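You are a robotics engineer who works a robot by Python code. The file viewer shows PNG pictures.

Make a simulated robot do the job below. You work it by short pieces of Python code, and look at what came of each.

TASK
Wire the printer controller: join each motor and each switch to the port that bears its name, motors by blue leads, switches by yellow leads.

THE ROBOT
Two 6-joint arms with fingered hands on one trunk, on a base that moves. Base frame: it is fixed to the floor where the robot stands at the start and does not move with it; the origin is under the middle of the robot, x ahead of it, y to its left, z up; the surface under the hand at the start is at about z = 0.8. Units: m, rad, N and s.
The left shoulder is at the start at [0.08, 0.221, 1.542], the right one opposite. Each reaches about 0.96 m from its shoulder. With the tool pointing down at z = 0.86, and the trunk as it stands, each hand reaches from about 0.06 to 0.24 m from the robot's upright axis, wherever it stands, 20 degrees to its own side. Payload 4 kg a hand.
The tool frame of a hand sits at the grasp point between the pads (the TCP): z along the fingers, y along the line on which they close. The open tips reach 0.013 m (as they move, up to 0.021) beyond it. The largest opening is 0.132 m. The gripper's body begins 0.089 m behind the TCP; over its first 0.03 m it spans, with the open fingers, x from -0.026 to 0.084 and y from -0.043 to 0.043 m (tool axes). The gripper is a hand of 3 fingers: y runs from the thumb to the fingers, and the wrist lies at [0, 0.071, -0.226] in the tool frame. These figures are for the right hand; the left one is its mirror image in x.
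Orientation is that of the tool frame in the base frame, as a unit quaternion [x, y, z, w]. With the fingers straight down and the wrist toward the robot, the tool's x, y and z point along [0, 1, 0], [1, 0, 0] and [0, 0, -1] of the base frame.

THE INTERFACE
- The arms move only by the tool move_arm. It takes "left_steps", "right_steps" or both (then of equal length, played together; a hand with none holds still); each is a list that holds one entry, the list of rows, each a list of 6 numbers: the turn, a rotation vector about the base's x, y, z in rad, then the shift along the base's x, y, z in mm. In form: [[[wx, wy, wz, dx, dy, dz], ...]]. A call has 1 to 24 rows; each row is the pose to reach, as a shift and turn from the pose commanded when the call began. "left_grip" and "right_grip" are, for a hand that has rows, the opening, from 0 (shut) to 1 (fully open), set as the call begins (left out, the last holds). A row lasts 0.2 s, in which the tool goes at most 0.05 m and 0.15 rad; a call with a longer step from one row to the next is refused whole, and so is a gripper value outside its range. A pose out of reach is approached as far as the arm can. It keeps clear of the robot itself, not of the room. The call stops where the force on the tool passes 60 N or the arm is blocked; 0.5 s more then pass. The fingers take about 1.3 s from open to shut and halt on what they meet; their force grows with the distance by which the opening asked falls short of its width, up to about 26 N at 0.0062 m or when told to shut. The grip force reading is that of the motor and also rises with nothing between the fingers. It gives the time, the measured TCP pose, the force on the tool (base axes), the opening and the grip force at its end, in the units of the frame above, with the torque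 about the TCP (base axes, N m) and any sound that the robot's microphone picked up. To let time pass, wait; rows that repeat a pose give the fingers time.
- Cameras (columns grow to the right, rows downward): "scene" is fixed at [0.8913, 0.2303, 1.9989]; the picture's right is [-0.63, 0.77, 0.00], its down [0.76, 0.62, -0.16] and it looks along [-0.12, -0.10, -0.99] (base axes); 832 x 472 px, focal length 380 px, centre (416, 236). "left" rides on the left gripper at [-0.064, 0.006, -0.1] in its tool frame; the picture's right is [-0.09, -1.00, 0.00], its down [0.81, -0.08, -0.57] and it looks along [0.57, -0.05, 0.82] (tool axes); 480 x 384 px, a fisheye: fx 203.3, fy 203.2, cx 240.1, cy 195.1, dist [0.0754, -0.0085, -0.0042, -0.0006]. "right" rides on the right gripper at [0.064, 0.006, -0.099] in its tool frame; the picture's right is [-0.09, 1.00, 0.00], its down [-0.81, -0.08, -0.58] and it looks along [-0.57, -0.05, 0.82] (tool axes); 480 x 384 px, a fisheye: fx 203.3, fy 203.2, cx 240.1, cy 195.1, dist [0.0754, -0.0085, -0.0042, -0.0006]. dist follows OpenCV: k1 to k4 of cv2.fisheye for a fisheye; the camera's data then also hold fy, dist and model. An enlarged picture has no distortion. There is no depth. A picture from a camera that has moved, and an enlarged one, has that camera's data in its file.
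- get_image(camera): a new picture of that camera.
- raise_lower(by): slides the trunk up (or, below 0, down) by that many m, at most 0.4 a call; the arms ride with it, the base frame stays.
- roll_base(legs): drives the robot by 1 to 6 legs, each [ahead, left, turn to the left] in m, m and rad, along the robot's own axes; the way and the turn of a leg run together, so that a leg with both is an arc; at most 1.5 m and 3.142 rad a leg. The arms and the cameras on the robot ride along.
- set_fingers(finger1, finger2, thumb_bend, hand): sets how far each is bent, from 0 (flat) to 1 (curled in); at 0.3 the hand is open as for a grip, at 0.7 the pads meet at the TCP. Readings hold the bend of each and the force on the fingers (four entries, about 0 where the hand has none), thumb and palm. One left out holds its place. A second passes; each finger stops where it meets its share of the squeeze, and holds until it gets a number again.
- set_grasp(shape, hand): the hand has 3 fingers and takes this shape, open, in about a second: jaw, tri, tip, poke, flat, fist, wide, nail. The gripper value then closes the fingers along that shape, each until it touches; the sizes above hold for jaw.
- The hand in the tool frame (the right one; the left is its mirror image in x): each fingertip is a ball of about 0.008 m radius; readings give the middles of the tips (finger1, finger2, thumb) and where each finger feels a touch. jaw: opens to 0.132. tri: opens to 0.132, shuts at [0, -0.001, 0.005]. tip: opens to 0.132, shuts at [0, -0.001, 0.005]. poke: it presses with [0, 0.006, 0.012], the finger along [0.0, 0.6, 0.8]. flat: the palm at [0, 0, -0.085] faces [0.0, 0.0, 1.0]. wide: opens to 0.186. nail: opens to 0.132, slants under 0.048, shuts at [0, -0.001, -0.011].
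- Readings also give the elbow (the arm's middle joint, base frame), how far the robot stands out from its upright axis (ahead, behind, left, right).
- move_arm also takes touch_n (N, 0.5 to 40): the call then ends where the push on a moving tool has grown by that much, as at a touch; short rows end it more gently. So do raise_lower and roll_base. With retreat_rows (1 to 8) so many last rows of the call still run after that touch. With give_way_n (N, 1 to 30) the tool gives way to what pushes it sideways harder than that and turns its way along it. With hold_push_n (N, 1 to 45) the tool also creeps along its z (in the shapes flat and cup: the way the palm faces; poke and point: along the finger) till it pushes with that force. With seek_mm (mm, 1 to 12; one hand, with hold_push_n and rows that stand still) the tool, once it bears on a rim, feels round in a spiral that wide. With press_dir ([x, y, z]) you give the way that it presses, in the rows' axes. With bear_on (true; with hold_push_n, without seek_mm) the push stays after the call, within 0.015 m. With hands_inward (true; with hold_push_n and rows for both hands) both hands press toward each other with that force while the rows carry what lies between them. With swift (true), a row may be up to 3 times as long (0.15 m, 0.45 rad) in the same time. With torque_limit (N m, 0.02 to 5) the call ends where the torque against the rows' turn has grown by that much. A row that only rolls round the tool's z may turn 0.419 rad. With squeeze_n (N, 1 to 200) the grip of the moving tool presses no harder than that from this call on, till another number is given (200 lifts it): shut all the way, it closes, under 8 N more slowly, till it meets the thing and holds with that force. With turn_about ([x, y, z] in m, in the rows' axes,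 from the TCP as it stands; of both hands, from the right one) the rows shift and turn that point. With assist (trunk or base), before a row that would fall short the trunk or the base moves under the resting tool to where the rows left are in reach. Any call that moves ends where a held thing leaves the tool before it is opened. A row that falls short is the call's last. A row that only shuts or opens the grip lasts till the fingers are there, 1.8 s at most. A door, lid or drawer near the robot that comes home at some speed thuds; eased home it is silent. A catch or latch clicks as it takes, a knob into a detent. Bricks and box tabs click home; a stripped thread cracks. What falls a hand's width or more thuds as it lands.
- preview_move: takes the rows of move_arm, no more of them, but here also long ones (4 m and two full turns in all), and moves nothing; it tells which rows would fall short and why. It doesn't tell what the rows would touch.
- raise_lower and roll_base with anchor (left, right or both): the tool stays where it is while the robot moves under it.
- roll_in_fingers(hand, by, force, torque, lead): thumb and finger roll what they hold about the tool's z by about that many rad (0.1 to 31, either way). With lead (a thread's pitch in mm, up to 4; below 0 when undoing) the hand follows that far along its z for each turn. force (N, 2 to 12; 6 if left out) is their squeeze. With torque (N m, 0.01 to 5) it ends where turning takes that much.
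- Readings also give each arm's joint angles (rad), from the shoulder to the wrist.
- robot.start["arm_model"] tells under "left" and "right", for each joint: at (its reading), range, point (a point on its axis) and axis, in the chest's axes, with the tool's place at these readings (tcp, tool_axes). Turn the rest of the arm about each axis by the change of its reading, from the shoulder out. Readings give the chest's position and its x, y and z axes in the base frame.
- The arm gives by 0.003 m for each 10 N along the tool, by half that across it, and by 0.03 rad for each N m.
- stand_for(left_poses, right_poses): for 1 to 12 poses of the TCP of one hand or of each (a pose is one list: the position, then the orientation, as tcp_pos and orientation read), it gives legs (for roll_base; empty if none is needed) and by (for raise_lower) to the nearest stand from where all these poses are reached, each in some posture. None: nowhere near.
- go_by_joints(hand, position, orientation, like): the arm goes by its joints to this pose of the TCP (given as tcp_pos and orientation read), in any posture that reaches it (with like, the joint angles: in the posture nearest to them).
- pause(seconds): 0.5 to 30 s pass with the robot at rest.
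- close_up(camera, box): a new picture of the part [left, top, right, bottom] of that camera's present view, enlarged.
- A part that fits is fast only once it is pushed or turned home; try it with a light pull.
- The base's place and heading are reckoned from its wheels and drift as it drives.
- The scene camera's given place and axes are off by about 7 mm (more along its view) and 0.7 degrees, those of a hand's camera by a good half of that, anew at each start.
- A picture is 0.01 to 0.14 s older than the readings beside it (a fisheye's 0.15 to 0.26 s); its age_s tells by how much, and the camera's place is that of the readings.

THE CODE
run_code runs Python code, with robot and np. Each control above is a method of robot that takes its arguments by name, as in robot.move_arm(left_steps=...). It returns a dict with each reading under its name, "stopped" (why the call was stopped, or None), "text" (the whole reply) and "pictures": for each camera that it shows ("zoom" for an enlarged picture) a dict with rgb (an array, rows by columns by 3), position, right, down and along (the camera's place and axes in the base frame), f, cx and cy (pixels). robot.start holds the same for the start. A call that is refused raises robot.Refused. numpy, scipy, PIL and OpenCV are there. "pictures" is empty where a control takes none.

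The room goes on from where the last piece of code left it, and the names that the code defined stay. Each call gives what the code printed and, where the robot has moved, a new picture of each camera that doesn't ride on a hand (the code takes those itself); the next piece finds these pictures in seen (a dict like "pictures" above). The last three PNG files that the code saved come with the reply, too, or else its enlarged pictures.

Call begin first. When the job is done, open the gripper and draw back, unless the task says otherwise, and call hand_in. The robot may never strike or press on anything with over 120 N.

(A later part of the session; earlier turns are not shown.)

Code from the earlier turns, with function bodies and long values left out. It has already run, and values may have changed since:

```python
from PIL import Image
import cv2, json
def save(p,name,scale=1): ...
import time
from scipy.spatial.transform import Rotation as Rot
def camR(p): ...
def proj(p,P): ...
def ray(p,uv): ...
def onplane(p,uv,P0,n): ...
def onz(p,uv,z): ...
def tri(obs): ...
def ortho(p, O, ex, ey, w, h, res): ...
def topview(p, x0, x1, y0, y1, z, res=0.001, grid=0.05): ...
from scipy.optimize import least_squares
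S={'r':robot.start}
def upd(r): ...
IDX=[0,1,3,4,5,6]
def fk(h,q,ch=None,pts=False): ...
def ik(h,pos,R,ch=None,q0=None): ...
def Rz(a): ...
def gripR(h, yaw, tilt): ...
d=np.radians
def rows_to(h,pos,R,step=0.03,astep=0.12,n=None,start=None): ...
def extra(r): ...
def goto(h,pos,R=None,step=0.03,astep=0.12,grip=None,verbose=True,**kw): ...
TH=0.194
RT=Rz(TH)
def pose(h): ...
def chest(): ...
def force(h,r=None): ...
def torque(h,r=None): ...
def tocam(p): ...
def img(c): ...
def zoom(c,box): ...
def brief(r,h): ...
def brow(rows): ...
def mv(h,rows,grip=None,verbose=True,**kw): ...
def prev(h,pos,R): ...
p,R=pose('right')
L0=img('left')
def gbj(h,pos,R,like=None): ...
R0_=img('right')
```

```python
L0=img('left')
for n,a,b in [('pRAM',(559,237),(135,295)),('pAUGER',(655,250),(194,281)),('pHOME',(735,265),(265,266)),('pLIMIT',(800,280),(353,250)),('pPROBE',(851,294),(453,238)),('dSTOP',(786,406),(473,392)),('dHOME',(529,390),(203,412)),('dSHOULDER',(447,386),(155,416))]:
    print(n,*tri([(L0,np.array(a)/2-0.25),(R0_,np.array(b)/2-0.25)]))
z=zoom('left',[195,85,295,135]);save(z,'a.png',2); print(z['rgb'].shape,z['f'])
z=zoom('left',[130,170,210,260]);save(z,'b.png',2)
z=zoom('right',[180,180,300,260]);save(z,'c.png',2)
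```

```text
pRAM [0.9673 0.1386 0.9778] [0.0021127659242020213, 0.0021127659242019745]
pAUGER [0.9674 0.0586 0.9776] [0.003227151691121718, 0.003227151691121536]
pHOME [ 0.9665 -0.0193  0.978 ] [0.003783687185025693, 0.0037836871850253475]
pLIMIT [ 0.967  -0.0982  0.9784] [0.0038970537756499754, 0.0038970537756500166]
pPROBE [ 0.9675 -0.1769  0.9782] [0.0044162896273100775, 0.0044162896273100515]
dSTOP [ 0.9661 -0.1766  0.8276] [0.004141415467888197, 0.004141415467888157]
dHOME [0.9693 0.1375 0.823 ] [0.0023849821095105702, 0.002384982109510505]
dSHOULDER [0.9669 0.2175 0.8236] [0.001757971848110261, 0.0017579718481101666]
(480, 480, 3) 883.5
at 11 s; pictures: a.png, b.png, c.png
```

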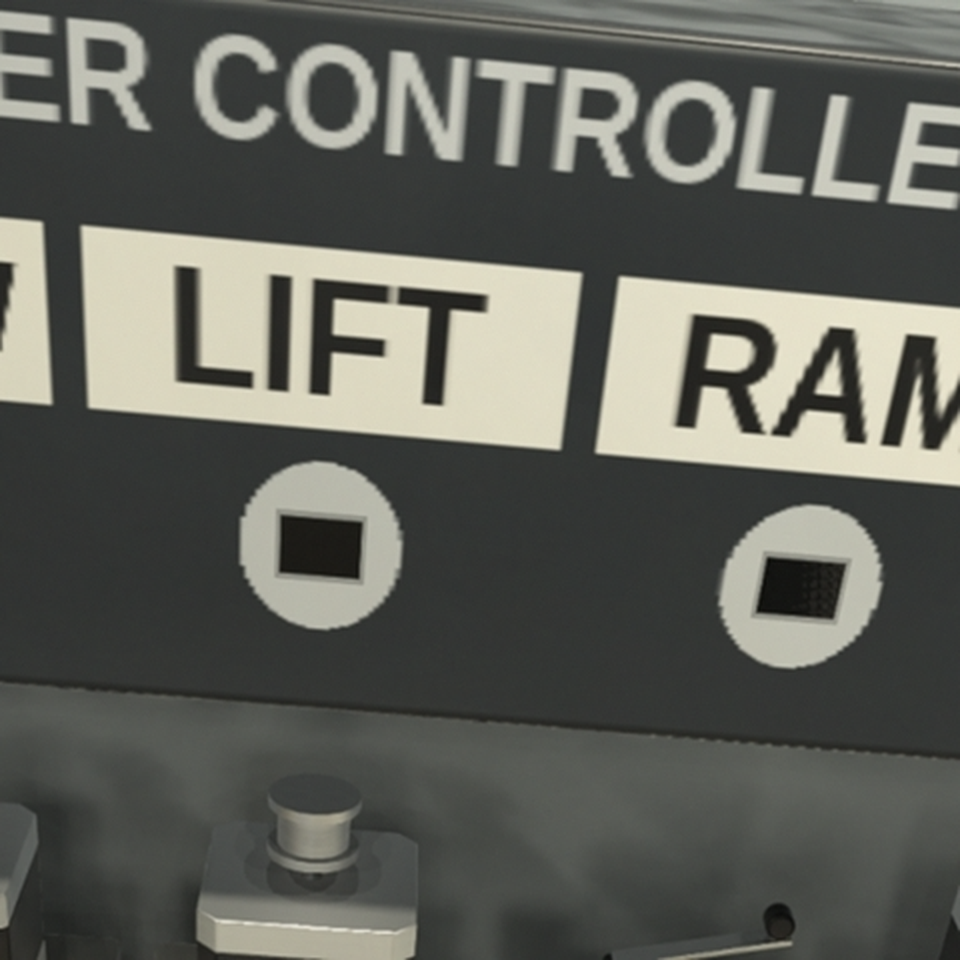

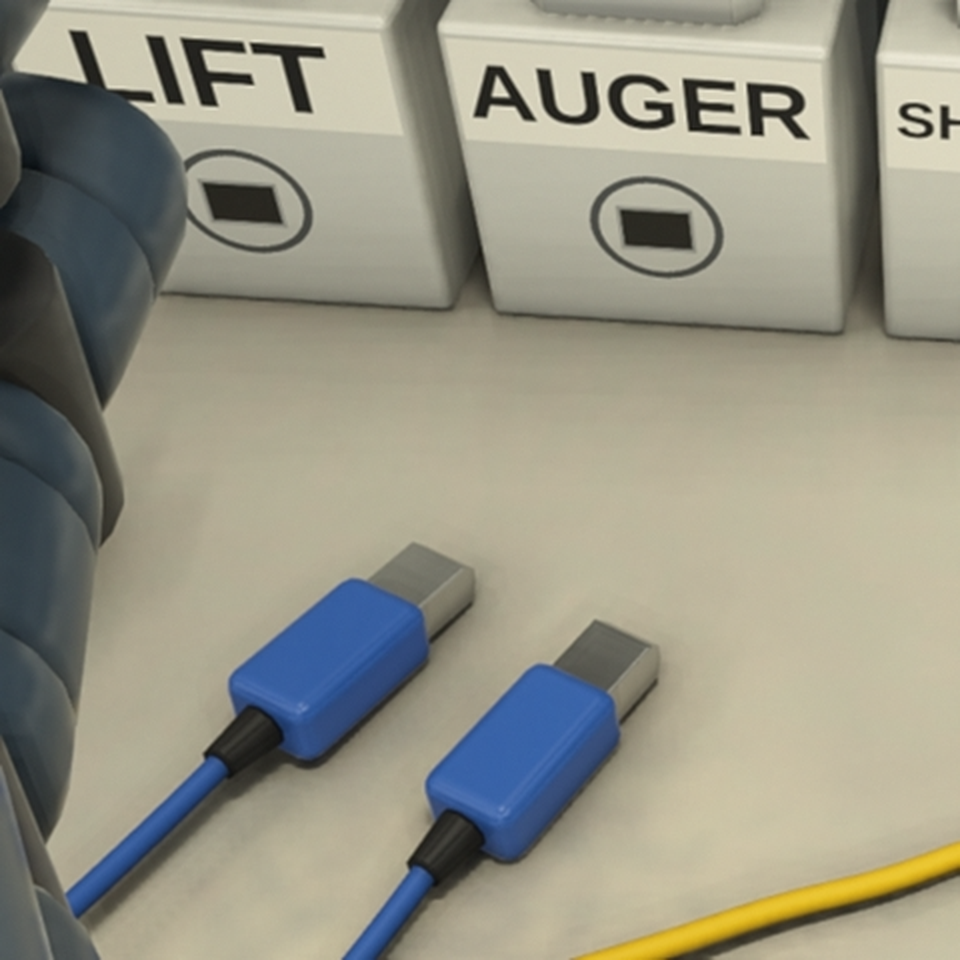

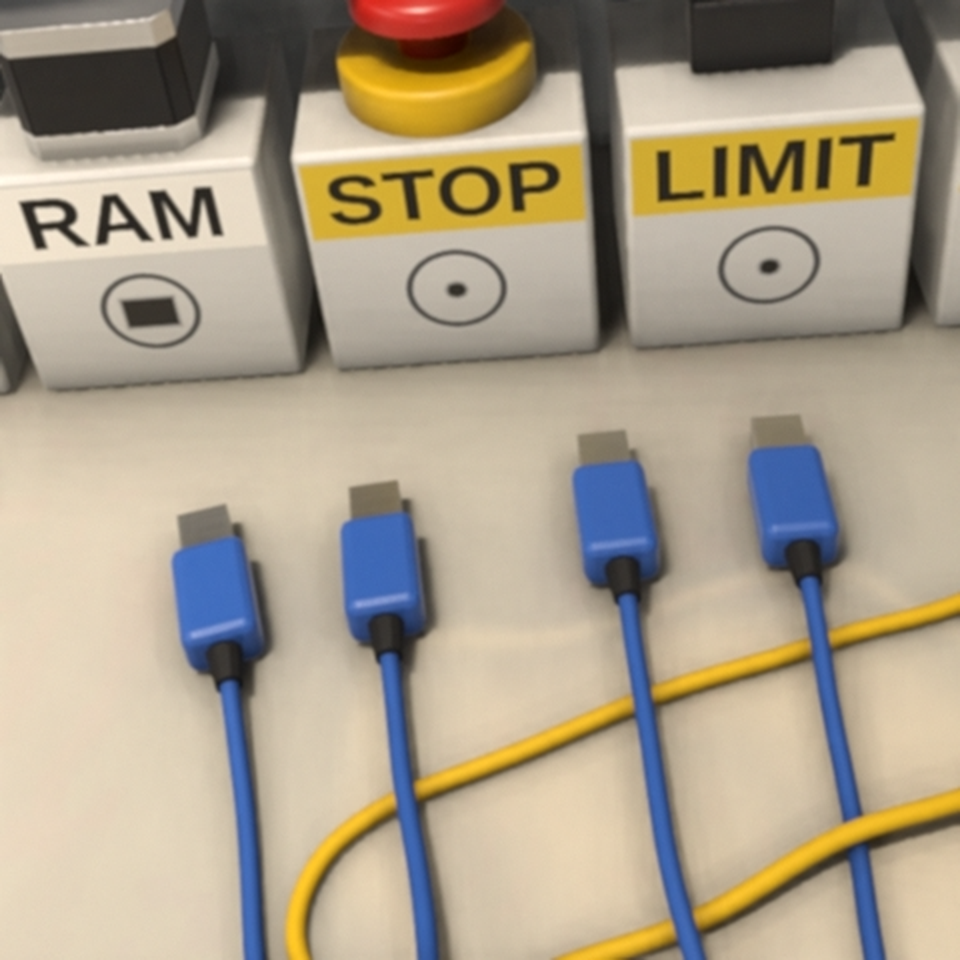

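```python
def extra(r):
    skip=('time_s','left_','right_','trunk travel','robot x','stands out','chest ','left joints allow','right joints allow')
    return [l for l in r['text'].split('\n') if l and not l.startswith(skip)]
Z6=[0,0,0,0,0,0]
ims=[]
for sh in ['jaw','tri','tip','nail']:
    r=upd(robot.set_grasp(shape=sh,hand='left'))
    for g in [0.3,0.12]:
        r=mv('left',[Z6],grip=g,verbose=False)
        print(sh,g,r['left_width'],r['left_bend'],r['left_fingertips'])
    ims.append(img('left')['rgb'])
save(np.vstack([np.hstack(ims[:2]),np.hstack(ims[2:])]),'a.png',1.3)
p=img('right'); uv=proj(p,pose('left')[0]); print(uv)
```

```text
jaw 0.3 0.039 [0.58, 0.58, 0.58] [[-0.012, 0.0283, 0.0052], [0.0119, 0.0277, 0.0053], [0.0003, -0.029, 0.0045]]
jaw 0.12 0.0157 [0.66, 0.66, 0.66] [[-0.0123, 0.0146, 0.0049], [0.0117, 0.0145, 0.0051], [-0.0002, -0.0168, 0.0035]]
tri 0.3 0.0381 [0.59, 0.59, 0.58] [[-0.0119, 0.0265, 0.0046], [0.012, 0.0264, 0.005], [-0.0001, -0.027, 0.0041]]
tri 0.12 0.0161 [0.67, 0.67, 0.65] [[-0.0119, 0.0141, 0.0046], [0.012, 0.0144, 0.0044], [-0.0003, -0.0152, 0.0028]]
tip 0.3 0.04 [0.58, 0.58, 0.58] [[-0.0125, 0.0268, 0.0045], [0.0123, 0.0275, 0.0048], [0.0002, -0.0283, 0.0041]]
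tip 0.12 0.0166 [0.66, 0.66, 0.65] [[-0.0125, 0.0151, 0.0054], [0.0119, 0.0149, 0.0055], [-0.0002, -0.0173, 0.0038]]
nail 0.3 0.0401 [0.62, 0.62, 0.48] [[-0.012, 0.028, -0.0106], [0.0111, 0.0276, -0.0115], [0.0, -0.0289, -0.0119]]
nail 0.12 0.0152 [0.71, 0.71, 0.52] [[-0.0125, 0.015, -0.0115], [0.0129, 0.0143, -0.0116], [-0.0003, -0.0155, -0.0125]]
[-30.1621 210.7415]
at 29 s; pictures: scene, a.png
```

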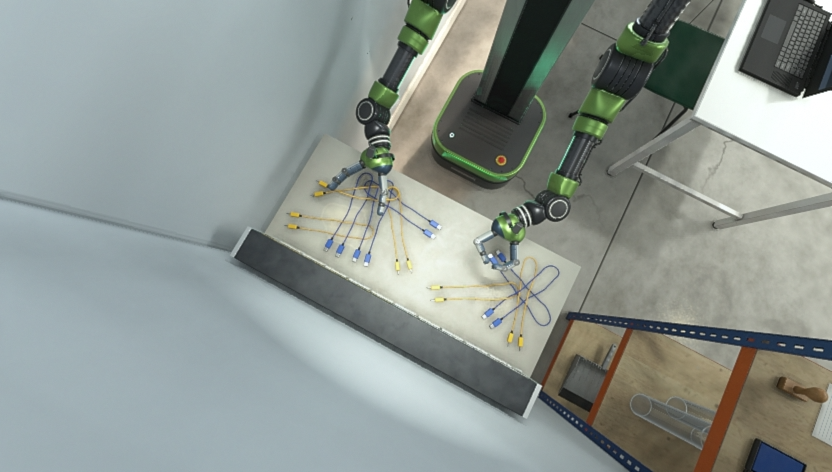

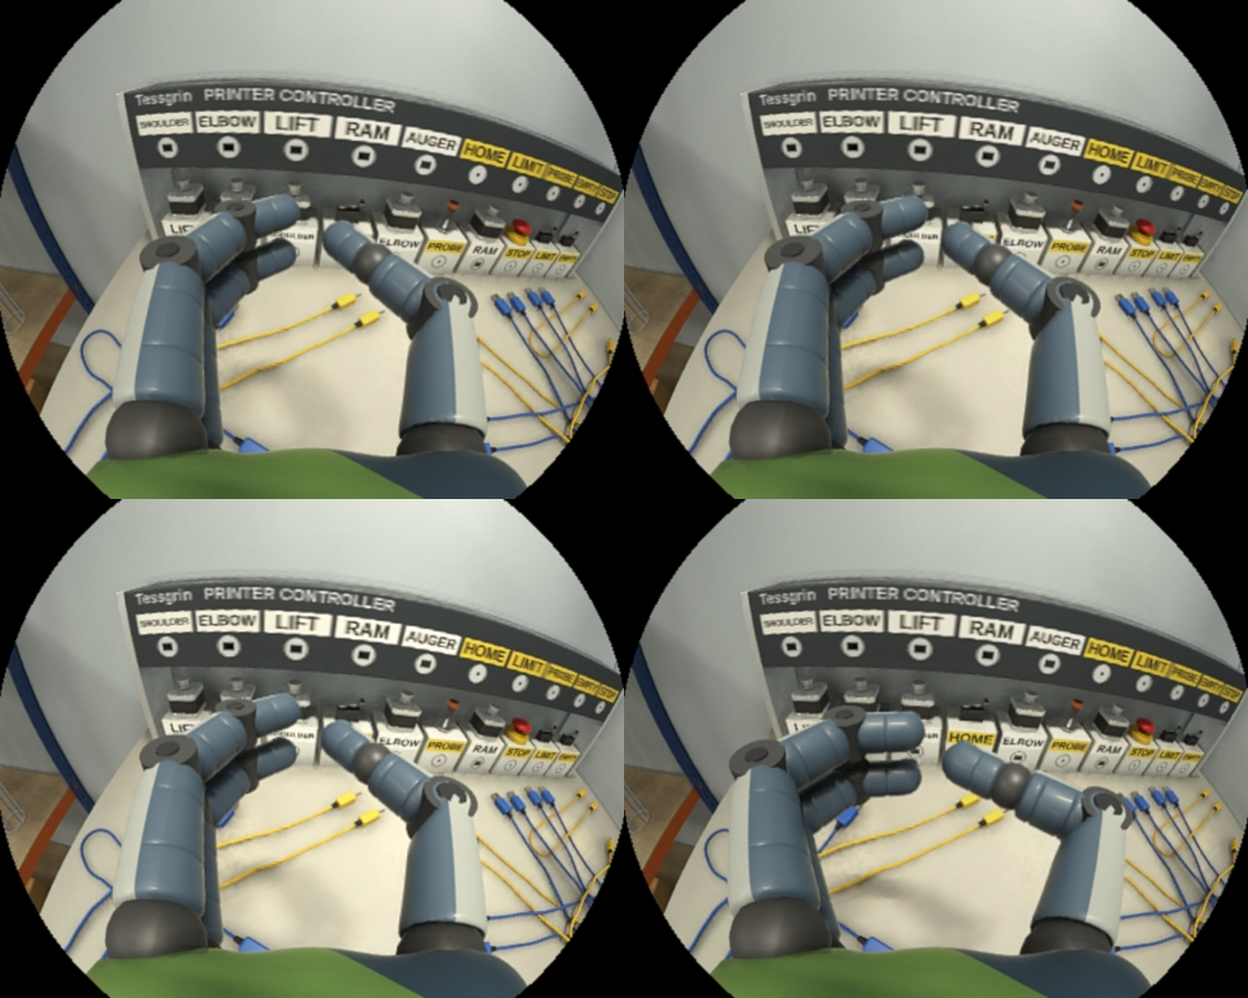

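```python
upd(robot.set_grasp(shape='jaw',hand='left'))
def plugR(h,yaw,tilt=0,roll=0):
    # plug heading yaw; hand upright leaning back by tilt; camera BEHIND the plug
    f=np.array([np.cos(yaw),np.sin(yaw),0]); l=np.array([-np.sin(yaw),np.cos(yaw),0]); up=np.array([0,0,1.])
    z=np.sin(tilt)*f-np.cos(tilt)*up; y=l if h=='right' else -l
    return Rot.from_rotvec(f*roll).as_matrix()@np.array([np.cross(y,z),y,z]).T
def fkq(h,x,ch): 
    q=np.zeros(7);q[IDX]=x;return fk(h,q,ch)
def ikbest(h,pos,R,ch=None):
    return min([ik(h,np.array(pos,float),R,ch,q0) for q0 in ([0,0.6,0,1,0,-1,0],[0,0.6,0,1,-1,-1,-1.5],[0,0.6,0,1,1,-1,1.5])],key=lambda t:round(t[1],3)-0.0001*t[2])
for cz in [1.45,1.38,1.30]:
    ch=(np.array([0.255,0,cz]),np.eye(3))
    print('cz',cz)
    for z in [0.824,0.978]:
        print(' z',z,['%.2f:%.3f/%.2f'%((v,)+ikbest('right',[0.945,v,z],plugR('right',0,d(6)),ch)[1:]) for v in [-0.336,-0.18,-0.1,-0.02,0.06,0.138]])
    print(' pick',['%d:%.3f/%.2f'%((y,)+ikbest('right',[u,v,0.813],plugR('right',d(y),0),ch)[1:]) for u,v,y in [(0.9,-0.25,0),(0.9,-0.4,-73),(0.75,-0.38,-96),(0.86,-0.03,39),(0.7,0,81),(0.7,-0.2,0),(0.88,0.1,-61),(0.69,0.2,-118)]])
print(ikbest('right',[0.945,-0.18,0.824],plugR('right',0,d(6)),(np.array([0.255,0,1.38]),np.eye(3))))
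```

```text
cz 1.45
 z 0.824 ['-0.34:0.000/0.39', '-0.18:0.002/0.18', '-0.10:0.014/0.18', '-0.02:0.032/0.18', '0.06:0.054/0.18', '0.14:0.080/0.18']
 z 0.978 ['-0.34:0.000/0.41', '-0.18:0.000/0.26', '-0.10:0.000/0.22', '-0.02:0.000/0.23', '0.06:0.007/0.18', '0.14:0.034/0.18']
 pick ['0:0.000/0.60', '-73:0.037/0.18', '-96:0.025/0.00', '39:0.000/0.72', '81:0.000/0.81', '0:0.000/0.28', '-61:0.066/0.18', '-118:0.000/0.46']
cz 1.38
 z 0.824 ['-0.34:0.000/0.60', '-0.18:0.000/0.45', '-0.10:0.000/0.44', '-0.02:0.007/0.18', '0.06:0.030/0.18', '0.14:0.056/0.18']
 z 0.978 ['-0.34:0.000/0.27', '-0.18:0.000/0.12', '-0.10:0.000/0.08', '-0.02:0.000/0.07', '0.06:0.000/0.15', '0.14:0.021/0.18']
 pick ['0:0.000/0.40', '-73:0.013/0.18', '-96:0.075/0.00', '39:0.000/0.54', '81:0.000/0.70', '0:0.000/0.12', '-61:0.043/0.18', '-118:0.000/0.24']
cz 1.3
 z 0.824 ['-0.34:0.000/0.41', '-0.18:0.000/0.26', '-0.10:0.000/0.22', '-0.02:0.000/0.24', '0.06:0.008/0.18', '0.14:0.035/0.18']
 z 0.978 ['-0.34:0.000/0.13', '-0.18:0.001/0.00', '-0.10:0.012/0.00', '-0.02:0.015/0.00', '0.06:0.003/0.00', '0.14:0.011/0.18']
 pick ['0:0.000/0.22', '-73:0.007/0.00', '-96:0.117/0.00', '39:0.000/0.36', '81:0.000/0.51', '0:0.009/0.00', '-61:0.022/0.07', '-118:0.000/0.06']
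(array([-0.1874,  0.6732,  0.    ,  0.8188, -0.7028, -1.5546, -1.312 ]), np.float64(3.092819279010123e-10), 0.4525092572094547)
at 30 s; pictures: scene
```

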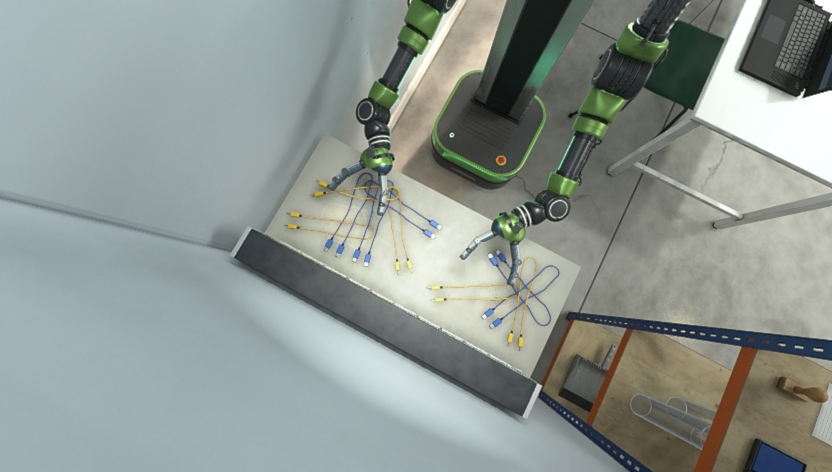

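```python
goto('right',np.array([0.50,-0.2,0.93]),gripR('right',0,d(80)))
p=img('right');save(p,'r.png',2)
print(p['position'])
```

```text
right pos [ 0.4982 -0.2017  0.9307] F [ 0.  -0.5 -0.9] T [ 0.01  0.02 -0.01] w 0.1318 g 0.0 stop=None 
[ 0.4123 -0.2062  1.0121]
at 33 s; pictures: scene, r.png
```

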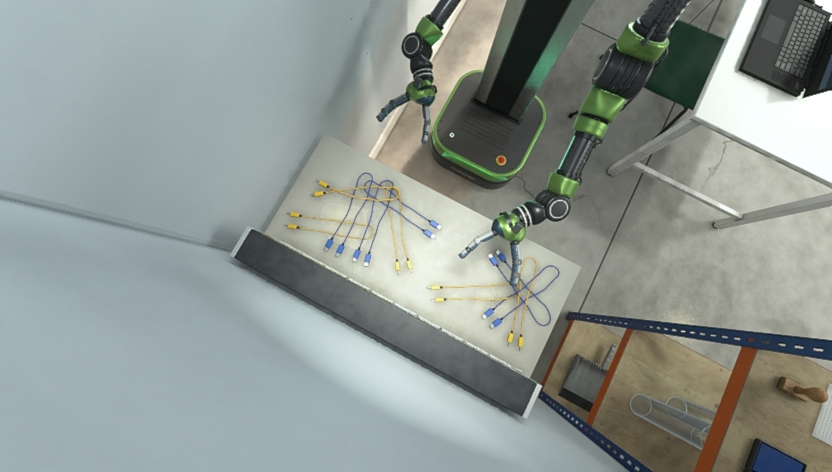

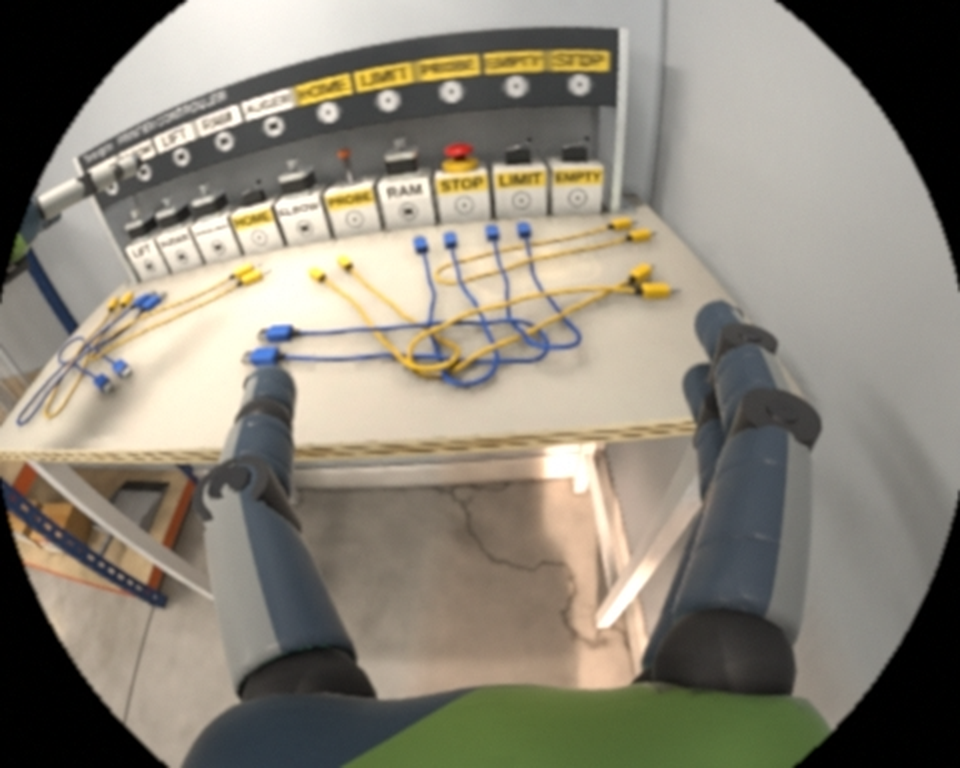

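```python
goto('right',np.array([0.46,-0.2,1.10]),gripR('right',0,d(80)))
goto('left',np.array([0.46,0.2,1.10]),gripR('left',0,d(80)),grip=0.5)
def scenemap(name='a.png',res=0.0008,z=0.806):
    a=zoom('scene',[255,125,455,330]); b=zoom('scene',[395,190,595,400])
    A=topview(a,0.57,1.0,-0.5,0.5,z,res); B=topview(b,0.57,1.0,-0.5,0.5,z,res)
    w=A.shape[1]; A[:,:int(w*0.5)]=B[:,:int(w*0.5)]
    save(A,name); return A
M0=scenemap()
print(S['r']['stands out'])
```

```text
right pos [ 0.4822 -0.201   1.0088] F [-0.1 -0.3  0.4] T [ 0.01 -0.04 -0.01] w 0.1318 g 0.0 stop=None ["right hand out of reach, approached as far as the arm can: row 3 (row 3: the arm would meet the robot's body; short by 0.008 m and 0.0 rad)"]
  goto err 0.0939 0.006
left pos [0.4884 0.1995 1.0896] F [-0.5  0.3  0.3] T [ 0.01 -0.01  0.  ] w 0.0658 g 0.0 stop=None ["left hand out of reach, approached as far as the arm can: row 11 (row 11: the arm would meet the robot's body; short by 0.032 m and 0.017 rad)"]
  goto err 0.0303 0.009
[0.508, 0.29, 0.328, 0.331]
at 37 s; pictures: scene, a.png
```

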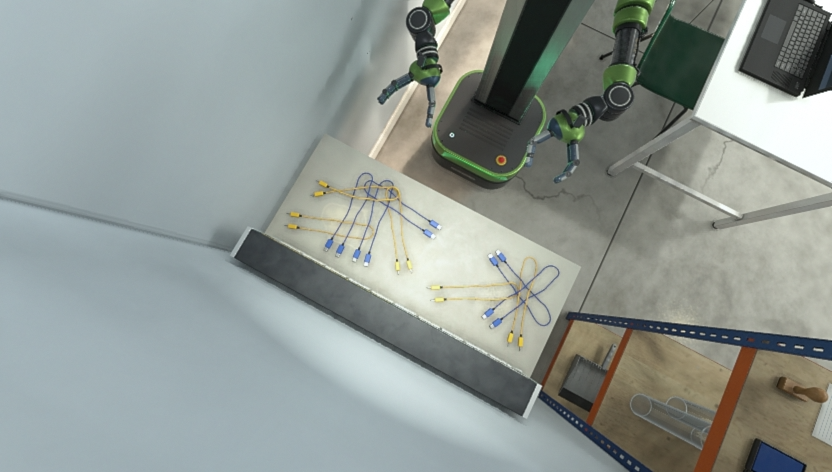

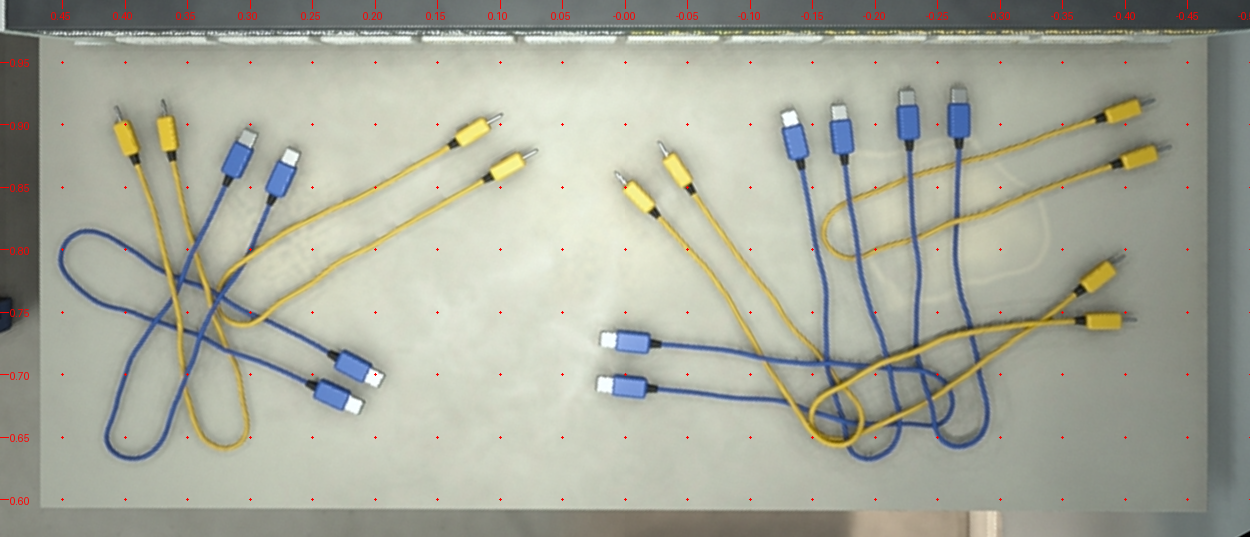

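```python
for h,s in [('right',-1),('left',1)]:
    P=[0.48,s*0.22,1.0];R=plugR(h,0,d(20))
    q,e,m=min([ik(h,np.array(P),R,None,q0) for q0 in ([0,0.6,0,1,-1,-1,-1.5],[0,0.6,0,1,1,-1,1.5])],key=lambda t:round(t[1],3)+0.0001*abs(t[0][5]+1.5))
    print(h,q,e,m)
    gbj(h,P,R,like=q)
print(S['r']['right_joint angles'],S['r']['left_joint angles'],S['r']['stands out'])
```

```text
right [-0.2181 -0.1178  0.      1.9363 -0.7557 -1.6376 -1.3493] 4.9139079816816876e-11 0.3695072514248672
right pos [ 0.4804 -0.2197  1.0002] F [ 0.3 -0.5 -0.8] T [-0.01 -0.02  0.02] w 0.1318 g 0.1 stop=None []
left [-0.2178 -0.1192  0.      1.9327 -0.7541 -1.6318 -1.3474] 5.858685887563277e-11 0.3753086371412935
left pos [0.48   0.2208 1.0006] F [ 0.5  0.  -0.2] T [ 0.02 -0.02  0.02] w 0.0659 g 0.1 stop=None []
[-0.22, -0.133, 0.0, 1.951, -0.759, -1.641, -1.344] [-0.218, -0.131, 0.0, 1.95, -0.754, -1.634, -1.353] [0.504, 0.29, 0.306, 0.307]
at 45 s; pictures: scene
```

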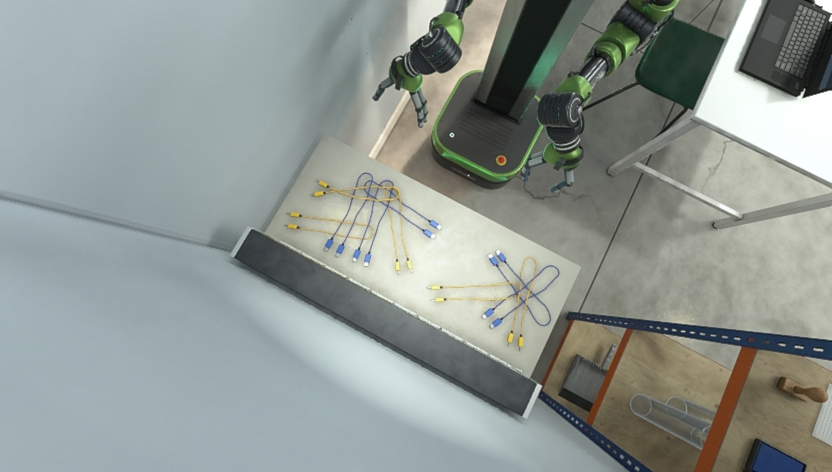

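```python
Q0=[0,0.4,0,1.3,-0.75,-1.6,-1.3]
for bu in [0.32,0.38]:
  for cz in [1.54,1.47,1.40]:
    ch=(np.array([bu,0,cz]),np.eye(3))
    print('bu',bu,'cz',cz)
    for z in [0.824,0.978]:
        print(' z',z,['%.2f:%.3f/%.2f'%((v,)+ik('right',np.array([0.945,v,z]),plugR('right',0,d(6)),ch,Q0)[1:]) for v in [-0.336,-0.18,-0.1,-0.02,0.06,0.138]])
    print(' pick',['%d:%.3f/%.2f'%((y,)+ik('right',np.array([u,v,0.813]),plugR('right',d(y),0),ch,Q0)[1:]) for u,v,y in [(0.9,-0.25,0),(0.9,-0.4,-73),(0.75,-0.38,-90),(0.86,-0.03,39),(0.7,0,81),(0.7,-0.2,0),(0.88,0.1,-61)]])
```

```text
bu 0.32 cz 1.54
 z 0.824 ['-0.34:0.001/0.18', '-0.18:0.007/0.18', '-0.10:0.019/0.18', '-0.02:0.037/0.18', '0.06:0.060/0.18', '0.14:0.087/0.18']
 z 0.978 ['-0.34:0.000/0.51', '-0.18:0.000/0.33', '-0.10:0.000/0.27', '-0.02:0.000/0.26', '0.06:0.000/0.35', '0.14:0.026/0.18']
 pick ['0:0.000/0.46', '-73:0.040/0.18', '-90:0.000/0.13', '39:0.000/0.66', '81:0.000/1.04', '0:0.000/0.45', '-61:0.071/0.18']
bu 0.32 cz 1.47
 z 0.824 ['-0.34:0.000/0.72', '-0.18:0.000/0.55', '-0.10:0.000/0.52', '-0.02:0.005/0.18', '0.06:0.028/0.18', '0.14:0.056/0.18']
 z 0.978 ['-0.34:0.000/0.35', '-0.18:0.000/0.18', '-0.10:0.000/0.12', '-0.02:0.000/0.09', '0.06:0.000/0.12', '0.14:0.007/0.18']
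 pick ['0:0.000/0.52', '-73:0.009/0.18', '-90:0.024/0.00', '39:0.000/0.65', '81:0.000/0.87', '0:0.000/0.29', '-61:0.042/0.18']
bu 0.32 cz 1.4
 z 0.824 ['-0.34:0.000/0.54', '-0.18:0.000/0.36', '-0.10:0.000/0.31', '-0.02:0.000/0.30', '0.06:0.003/0.18', '0.14:0.031/0.18']
 z 0.978 ['-0.34:0.000/0.22', '-0.18:0.000/0.05', '-0.10:0.003/0.00', '-0.02:0.011/0.00', '0.06:0.009/0.00', '0.14:0.000/0.07']
 pick ['0:0.000/0.35', '-73:0.000/0.01', '-90:0.065/0.00', '39:0.000/0.48', '81:0.000/0.70', '0:0.000/0.13', '-61:0.017/0.18']
bu 0.38 cz 1.54
 z 0.824 ['-0.34:0.000/0.83', '-0.18:0.000/0.64', '-0.10:0.000/0.60', '-0.02:0.007/0.18', '0.06:0.031/0.18', '0.14:0.059/0.18']
 z 0.978 ['-0.34:0.000/0.45', '-0.18:0.000/0.25', '-0.10:0.000/0.17', '-0.02:0.000/0.13', '0.06:0.000/0.14', '0.14:0.000/0.31']
 pick ['0:0.000/0.64', '-73:0.010/0.18', '-90:0.000/0.08', '39:0.000/0.74', '81:0.000/0.94', '0:0.000/0.43', '-61:0.044/0.18']
bu 0.38 cz 1.47
 z 0.824 ['-0.34:0.000/0.65', '-0.18:0.000/0.44', '-0.10:0.000/0.38', '-0.02:0.000/0.36', '0.06:0.000/0.18', '0.14:0.029/0.18']
 z 0.978 ['-0.34:0.000/0.30', '-0.18:0.000/0.11', '-0.10:0.000/0.03', '-0.02:0.005/0.00', '0.06:0.007/0.00', '0.14:0.000/0.03']
 pick ['0:0.000/0.45', '-73:0.000/0.11', '-90:0.027/0.00', '39:0.000/0.56', '81:0.000/0.79', '0:0.000/0.26', '-61:0.014/0.18']
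bu 0.38 cz 1.4
 z 0.824 ['-0.34:0.000/0.48', '-0.18:0.000/0.28', '-0.10:0.000/0.20', '-0.02:0.000/0.16', '0.06:0.000/0.18', '0.14:0.003/0.18']
 z 0.978 ['-0.34:0.000/0.16', '-0.18:0.006/0.00', '-0.10:0.023/0.00', '-0.02:0.035/0.00', '0.06:0.040/0.00', '0.14:0.031/0.00']
 pick ['0:0.000/0.29', '-73:0.029/0.00', '-90:0.063/0.00', '39:0.000/0.40', '81:0.000/0.61', '0:0.000/0.11', '-61:0.006/0.00']
at 45 s; pictures: none, as the robot has not moved
```

```python
r=upd(robot.roll_base(legs=[[0.34,0,0]])); print(r['stopped'],extra(r),r['robot x, y, heading'])
r=upd(robot.raise_lower(by=-0.05)); print(r['stopped'],extra(r))
print(chest(),pose('left')[0],pose('right')[0])
save(img('left'),'l.png',2);save(img('right'),'r.png',2)
```

```text
None [] [0.3328, 0.0681, 0.195]
None []
(array([0.3409, 0.0036, 1.4922]), array([[ 1.    , -0.0028,  0.0011],
       [ 0.0028,  1.    , -0.    ],
       [-0.0011,  0.    ,  1.    ]])) [0.8192 0.2226 0.95  ] [ 0.8196 -0.2165  0.951 ]
at 49 s; pictures: scene, l.png, r.png
```

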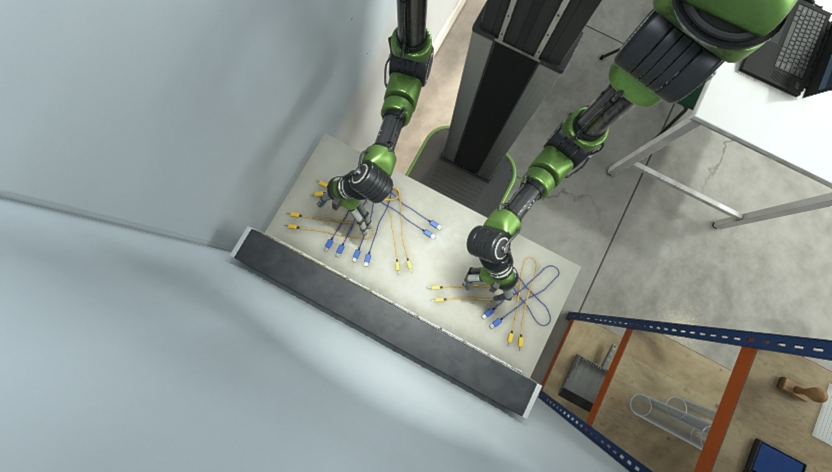

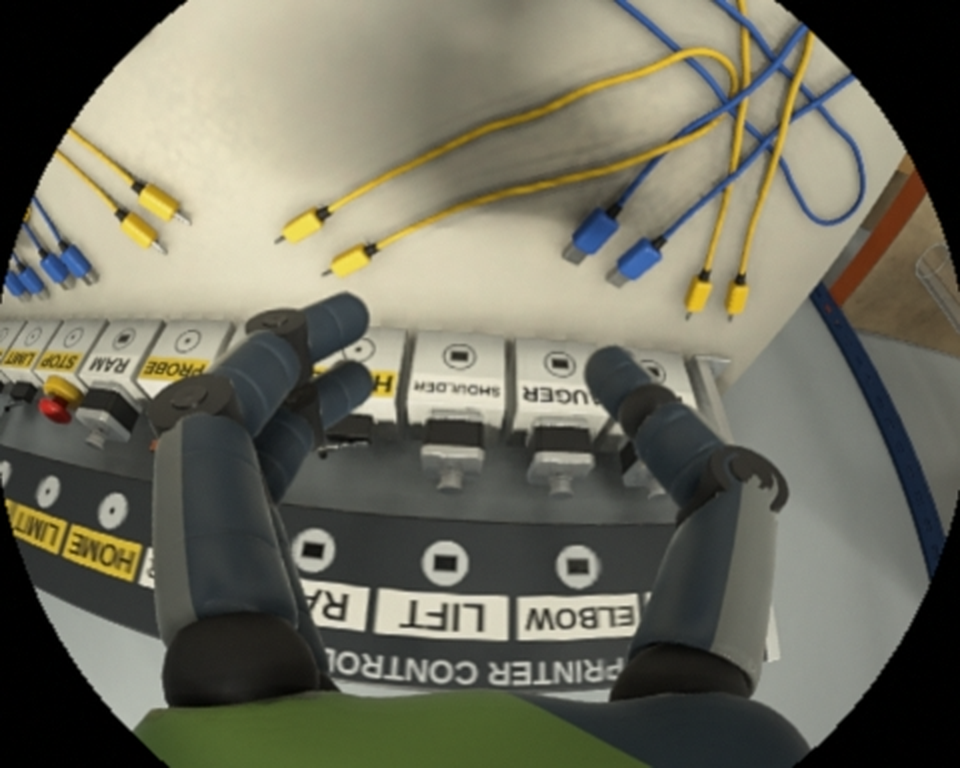

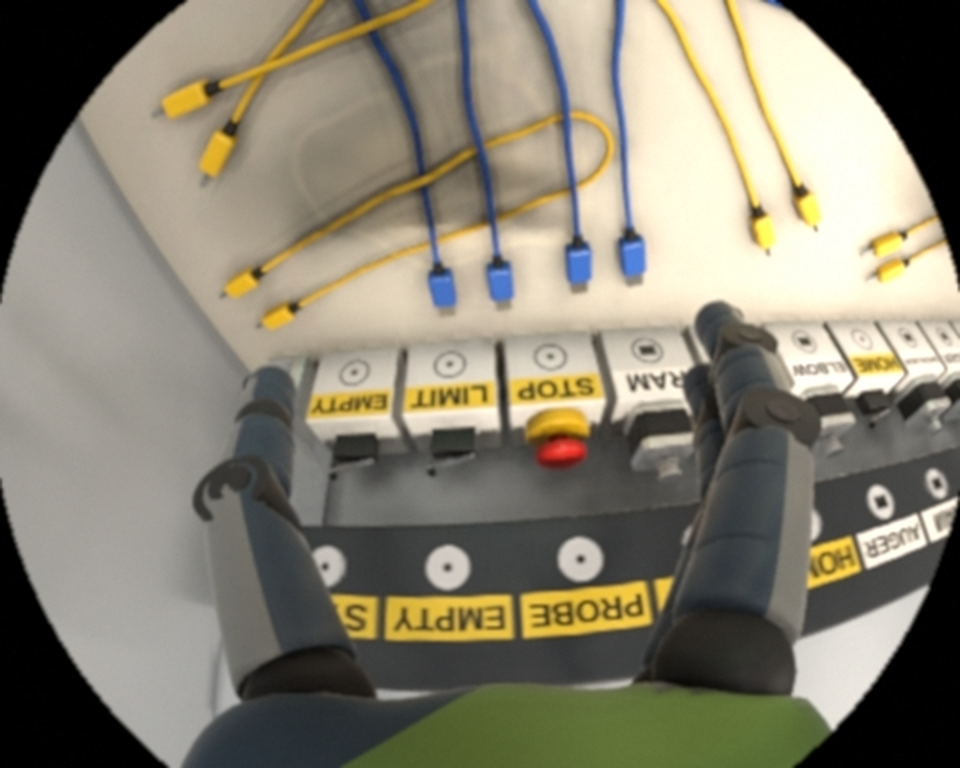

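```python
from scipy import ndimage as ndi
PORTS='SHOULDER ELBOW LIFT RAM AUGER HOME LIMIT PROBE EMPTY STOP'.split()
DEVS='LIFT AUGER SHOULDER HOME ELBOW PROBE RAM STOP LIMIT EMPTY'.split()
MOT={'SHOULDER','ELBOW','LIFT','RAM','AUGER'}
SOCK={}
for i in range(10):
    SOCK['p'+PORTS[i]]=np.array([0.967,0.375-0.079*i,0.978]); SOCK['d'+DEVS[i]]=np.array([0.967,0.375-0.079*i,0.824])
CAL={'left':np.zeros(6),'right':np.zeros(6)}
def corr(p,c,x=None):
    # correct camera pose: x = rotvec, shift in camera axes
    x=CAL.get(c,np.zeros(6)) if x is None else x
    raw=p.get('raw') or (np.array(p['position']),camR(p))
    U,_,Vt=np.linalg.svd(raw[1]); Rc=U@Vt
    q=dict(p); q['raw']=raw; q['cam']=c
    q['position']=raw[0]+Rc.T@x[3:]
    Rn=Rot.from_rotvec(x[:3]).as_matrix().T@Rc
    q['right'],q['down'],q['along']=Rn
    return q
def img(c): return corr(tocam(robot.get_image(camera=c)['pictures'][c]),c)
def zoom(c,box): return corr(tocam(robot.close_up(camera=c,box=[int(round(b)) for b in box])['pictures']['zoom']),c)
def zoomat(p,P,rad,minhalf=20):
    uv=proj(p,P); hs=max(minhalf,rad/np.linalg.norm(np.asarray(P)-p['position'])*p['f'])
    H,W=p['rgb'].shape[:2]
    x0=np.clip(uv[0]-hs,0,W-2*hs);y0=np.clip(uv[1]-hs,0,H-2*hs)
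    return zoom(p['cam'],[x0,y0,x0+2*hs,y0+2*hs])
def faceview(z,C,half=0.02,res=0.0001):
    n=int(2*half/res)+1
    return ortho(z,np.asarray(C)+[0,half,half],[0,-1,0],[0,0,-1],n,n,res)
def findsock(z,name,C=None,half=0.018,res=0.0001):
    C=SOCK[name] if C is None else C
    im=faceview(z,C,half,res); g=cv2.GaussianBlur(im.astype(np.float32).mean(2),(0,0),1.5)
    area=(14*10 if name[1:] in MOT else 11.5)*1e-6/res**2
    best=None
    hi=np.percentile(g,85); lo=np.percentile(g,0.4)
    lab,n=ndi.label(g<(hi+lo)/2)
    for k in range(1,n+1):
        m=lab==k; a=m.sum()
        if a<0.5*area or a>1.7*area: continue
        J,I=np.nonzero(m)
        if I.min()==0 or J.min()==0 or I.max()==g.shape[1]-1 or J.max()==g.shape[0]-1: continue
        w=np.ptp(I)+1;h=np.ptp(J)+1
        if a/(w*h)<0.68: continue
        best=(np.asarray(C)+[0,half-I.mean()*res,half-J.mean()*res],w*res,h*res)
    return best,im
def survey(h,maxang=52):
    p=img(h); out=[]; ims=[]
    for n,C in SOCK.items():
        dv=C-p['position']; dist=np.linalg.norm(dv); dv/=dist
        if dv@p['along']<np.cos(d(maxang)) or dv[0]<0.55 or dist>0.4: continue
        uv=proj(p,C)
        if uv[1]>335 or uv[1]<15: continue
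        z=zoomat(p,C,0.028)
        b,im=findsock(z,n)
        if b is not None:
            uvz=proj(z,b[0]); zz={k:v for k,v in z.items() if k!='rgb'}
            out.append((h,n,zz,uvz,b)); ims.append(im)
    return out,ims
t=time.time()
OBS=[]
allim=[]
for h in ['left','right']:
    o,ims=survey(h); OBS+=o; allim+=ims
    for x in o: print(x[0],x[1],x[4][0]-SOCK[x[1]],np.round(x[4][1:],4))
print(time.time()-t)
def tile(ims,n=5):
    ims=list(ims)
    while len(ims)%n: ims.append(np.zeros_like(ims[0]))
    return np.vstack([np.hstack(ims[i:i+n]) for i in range(0,len(ims),n)])
save(tile(allim,6),'a.png',0.5)
```

```text
left dLIFT [ 0.      0.0007 -0.004 ] [0.0111 0.0094]
left pELBOW [ 0.     -0.0016 -0.0027] [0.0134 0.0093]
left dAUGER [ 0.     -0.002  -0.0027] [0.0135 0.0096]
left pLIFT [ 0.     -0.0014 -0.0024] [0.0133 0.0093]
left dSHOULDER [ 0.     -0.002  -0.0021] [0.0135 0.0095]
left pRAM [ 0.    -0.001 -0.002] [0.0132 0.0093]
left dHOME [ 0.     -0.0017 -0.0015] [0.0048 0.0047]
left dPROBE [ 0.     -0.0005 -0.0004] [0.0048 0.0047]
right dRAM [0.     0.0037 0.0051] [0.013  0.0092]
right pPROBE [0.     0.0055 0.001 ] [0.0048 0.0045]
right dSTOP [0.     0.0057 0.0048] [0.0048 0.0046]
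right pEMPTY [0.     0.0073 0.0007] [0.0047 0.0046]
right dLIMIT [0.     0.0076 0.0045] [0.0048 0.0047]
right pSTOP [0.     0.009  0.0005] [0.0047 0.0046]
right dEMPTY [0.     0.0094 0.0042] [0.0048 0.0046]
17.721856117248535
at 49 s; pictures: a.png
```

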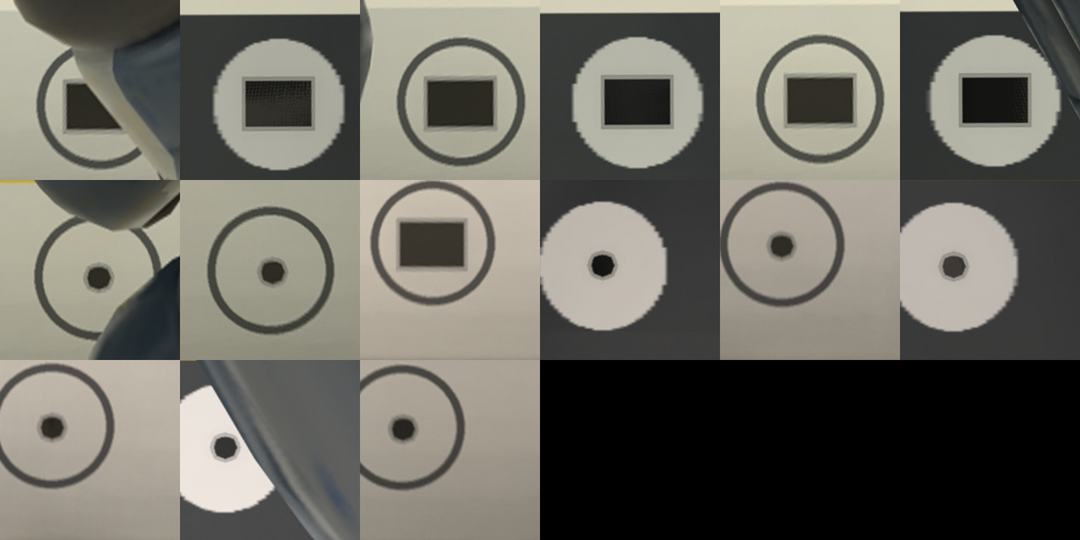

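```python
OBS=[o for o in OBS if not(o[0]=='left' and o[1]=='dLIFT')]
PIDS=[0 if o[0]=='left' else 1 for o in OBS]; pid=2
def reach(h,pos,R):
    q,e,m=ik(h,np.array(pos,float),R); return e<0.0005 and m>0.19
CP=[((0.87,0.22,0.88),0,8,0),((0.86,0.30,0.90),30,20,0),((0.85,0.16,0.90),-30,20,0),((0.86,0.20,0.98),0,35,0),((0.84,0.28,0.93),0,25,20),((0.84,0.22,0.93),0,30,-20),((0.78,0.22,0.90),0,40,0),((0.90,0.27,0.87),0,5,0)]
for h,s in [('left',1),('right',-1)]:
    for (u,v,z),yw,tl,rl in CP:
        P=np.array([u,s*v,z]);R=plugR(h,d(s*yw),d(tl),d(s*rl))
        if not reach(h,P,R): print('skip',h,P,ik(h,P,R)); continue
        r=goto(h,P,R,grip=1.0,verbose=False)
        if r['stopped']: break
        o,ims=survey(h); OBS+=o; PIDS+=[pid]*len(o); pid+=1
        print(h,P,len(o),r['trunk travel left (down, up)'])
    goto(h,np.array([0.82,s*0.24,0.93]),plugR(h,0,d(20)))
```

```text
left [0.87 0.22 0.88] 3 [-0.744, 0.096]
left [0.86 0.3  0.9 ] 4 [-0.744, 0.096]
  goto err 0.0047 0.006
left [0.85 0.16 0.9 ] 7 [-0.744, 0.096]
  goto err 0.0044 0.003
left [0.86 0.2  0.98] 10 [-0.744, 0.096]
left [0.84 0.28 0.93] 6 [-0.744, 0.096]
left [0.84 0.22 0.93] 9 [-0.744, 0.096]
left [0.78 0.22 0.9 ] 9 [-0.744, 0.096]
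left [0.9  0.27 0.87] 2 [-0.744, 0.096]
left pos [0.8179 0.2388 0.9278] F [ 0.7 -0.2 -0.6] T [-0.02 -0.03  0.01] w 0.1320 g 0.1 stop=None 
  goto err 0.0033 0.003
right [ 0.87 -0.22  0.88] 3 [-0.744, 0.096]
right [ 0.86 -0.3   0.9 ] 4 [-0.744, 0.096]
right [ 0.85 -0.16  0.9 ] 5 [-0.744, 0.096]
right [ 0.86 -0.2   0.98] 8 [-0.744, 0.096]
  goto err 0.004 0.004
right [ 0.84 -0.28  0.93] 4 [-0.744, 0.096]
  goto err 0.0045 0.003
right [ 0.84 -0.22  0.93] 9 [-0.744, 0.096]
right [ 0.78 -0.22  0.9 ] 8 [-0.744, 0.096]
right [ 0.9  -0.27  0.87] 3 [-0.744, 0.096]
right pos [ 0.8192 -0.2387  0.9294] F [-0.5  0.2 -0.2] T [ 0.02  0.03 -0.01] w 0.1318 g 0.1 stop=None
at 78 s; pictures: scene, 249_zoom.png, 250_zoom.png, 251_zoom.png
```

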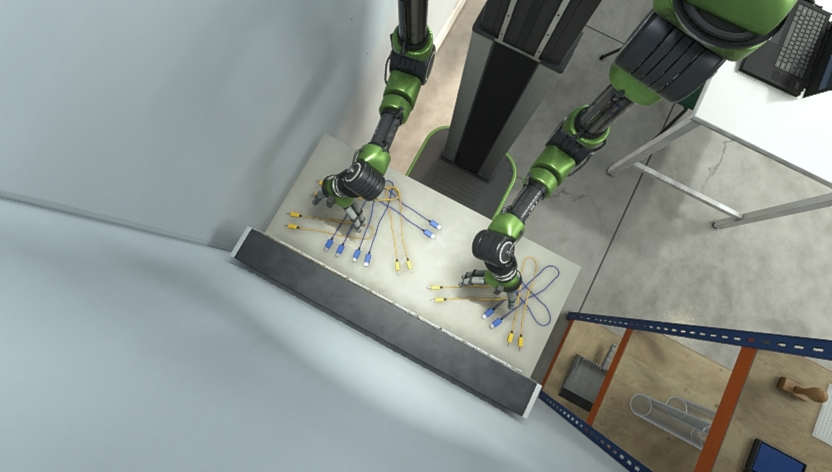

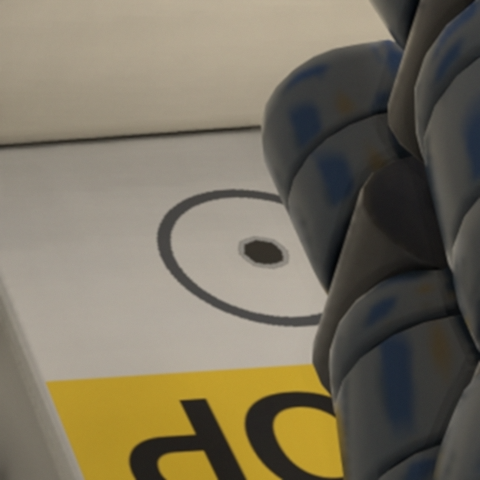

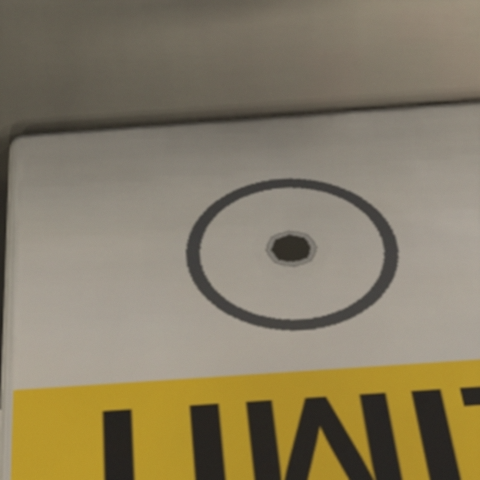

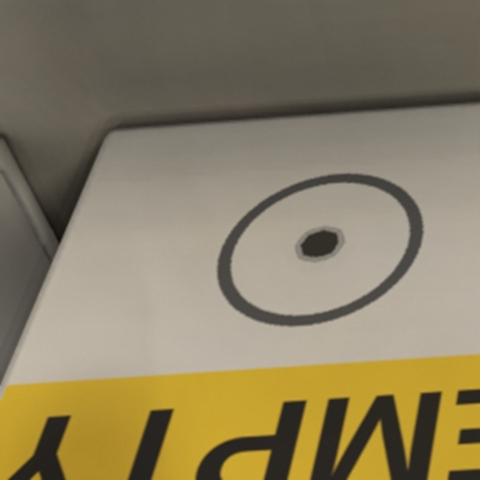

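```python
def dot(): Image.new('RGB',(8,8)).save('dot.png')
def gridpts(g):
    u0,v0,yaw,pit,zp,zd,du=g; G={}
    for i in range(10):
        s=-(i-4.5)*pit
        G['p'+PORTS[i]]=np.array([u0-np.sin(yaw)*s,v0+np.cos(yaw)*s,zp]); G['d'+DEVS[i]]=np.array([u0+du-np.sin(yaw)*s,v0+np.cos(yaw)*s,zd])
    return G
def resid(x,obs):
    G=gridpts(x[12:19]); out=[]
    for h,n,z,uv,b in obs:
        q=corr(z,h,x[:6] if h=='left' else x[6:12])
        dd=ray(q,uv); v=G[n]-q['position']; e=v-dd*(v@dd)
        out+=list(e*1000)
    return np.array(out)
x0=np.r_[np.zeros(12),0.967,0.02,0,0.079,0.978,0.824,0]
s=least_squares(resid,x0,args=(OBS,),loss='soft_l1',f_scale=0.4,x_scale=0.001)
print(s.x[:6],s.x[6:12],s.x[12:])
e=resid(s.x,OBS).reshape(-1,3); en=np.linalg.norm(e,axis=1); print(np.median(en),np.percentile(en,90))
for k in sorted(set(PIDS)):
    m=np.array(PIDS)==k; print(k,m.sum(),np.median(e[m],0).round(2),en[m].round(1))
XC=s.x; dot()
```

```text
[-0.0234 -0.0055  0.0069  0.005  -0.0011 -0.0078] [-0.0099  0.0033 -0.0006 -0.0085 -0.0024 -0.012 ] [ 0.9623  0.0206 -0.0024  0.0794  0.9845  0.8302  0.0016]
1.571656916270606 4.15020028013653
0 7 [-0.21  0.62  0.07] [0.7 1.1 0.7 0.7 0.7 0.4 0.5]
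1 7 [-0.28  0.11 -0.33] [0.5 0.6 0.5 0.4 0.4 0.2 0.6]
2 3 [ 0.57 -0.88  0.68] [1.1 1.3 1.4]
3 4 [-0.48  2.17  0.28] [3.3 1.5 2.7 3.4]
4 7 [-0.21  0.74 -0.97] [2.5 1.6 0.9 1.3 1.2 1.3 1.8]
5 10 [-0.53 -3.32 -0.4 ] [3.3 3.7 3.4 3.4 3.5 3.1 3.8 4.1 3.  4.4]
6 6 [ 0.94 -0.58  2.35] [1.3 2.5 2.2 3.5 3.3 4.5]
7 9 [-0.07  0.53  0.13] [2.8 2.9 1.6 1.7 0.6 0.9 1.4 2.3 2.4]
8 9 [0.19 0.34 0.41] [0.7 1.  0.3 0.9 0.2 0.8 0.6 0.7 0.7]
9 2 [-0.94  0.35 -1.11] [1.5 1.6]
10 3 [0.94 0.05 1.36] [1.8 1.7 1.9]
11 4 [ 0.01  0.4  -0.25] [0.6 0.4 1.9 0.9]
12 5 [ 0.17 -1.94 -2.35] [2.5 3.  1.8 3.4 4.4]
13 8 [-0.25  1.38  0.02] [3.2 2.  2.1 1.6 1.1 1.6 0.5 1.1]
14 4 [ 0.83 -0.25  2.  ] [2.6 3.4 1.6 2.5]
15 9 [ 0.98 -3.67  1.48] [6.3 5.5 4.5 1.5 4.8 4.2 6.3 6.8 8.5]
16 8 [0.24 0.48 0.27] [1.4 2.2 0.6 1.6 0.5 1.3 1.2 1.3]
17 3 [-0.36 -0.32 -0.4 ] [0.6 0.6 0.7]
at 78 s; pictures: dot.png
```

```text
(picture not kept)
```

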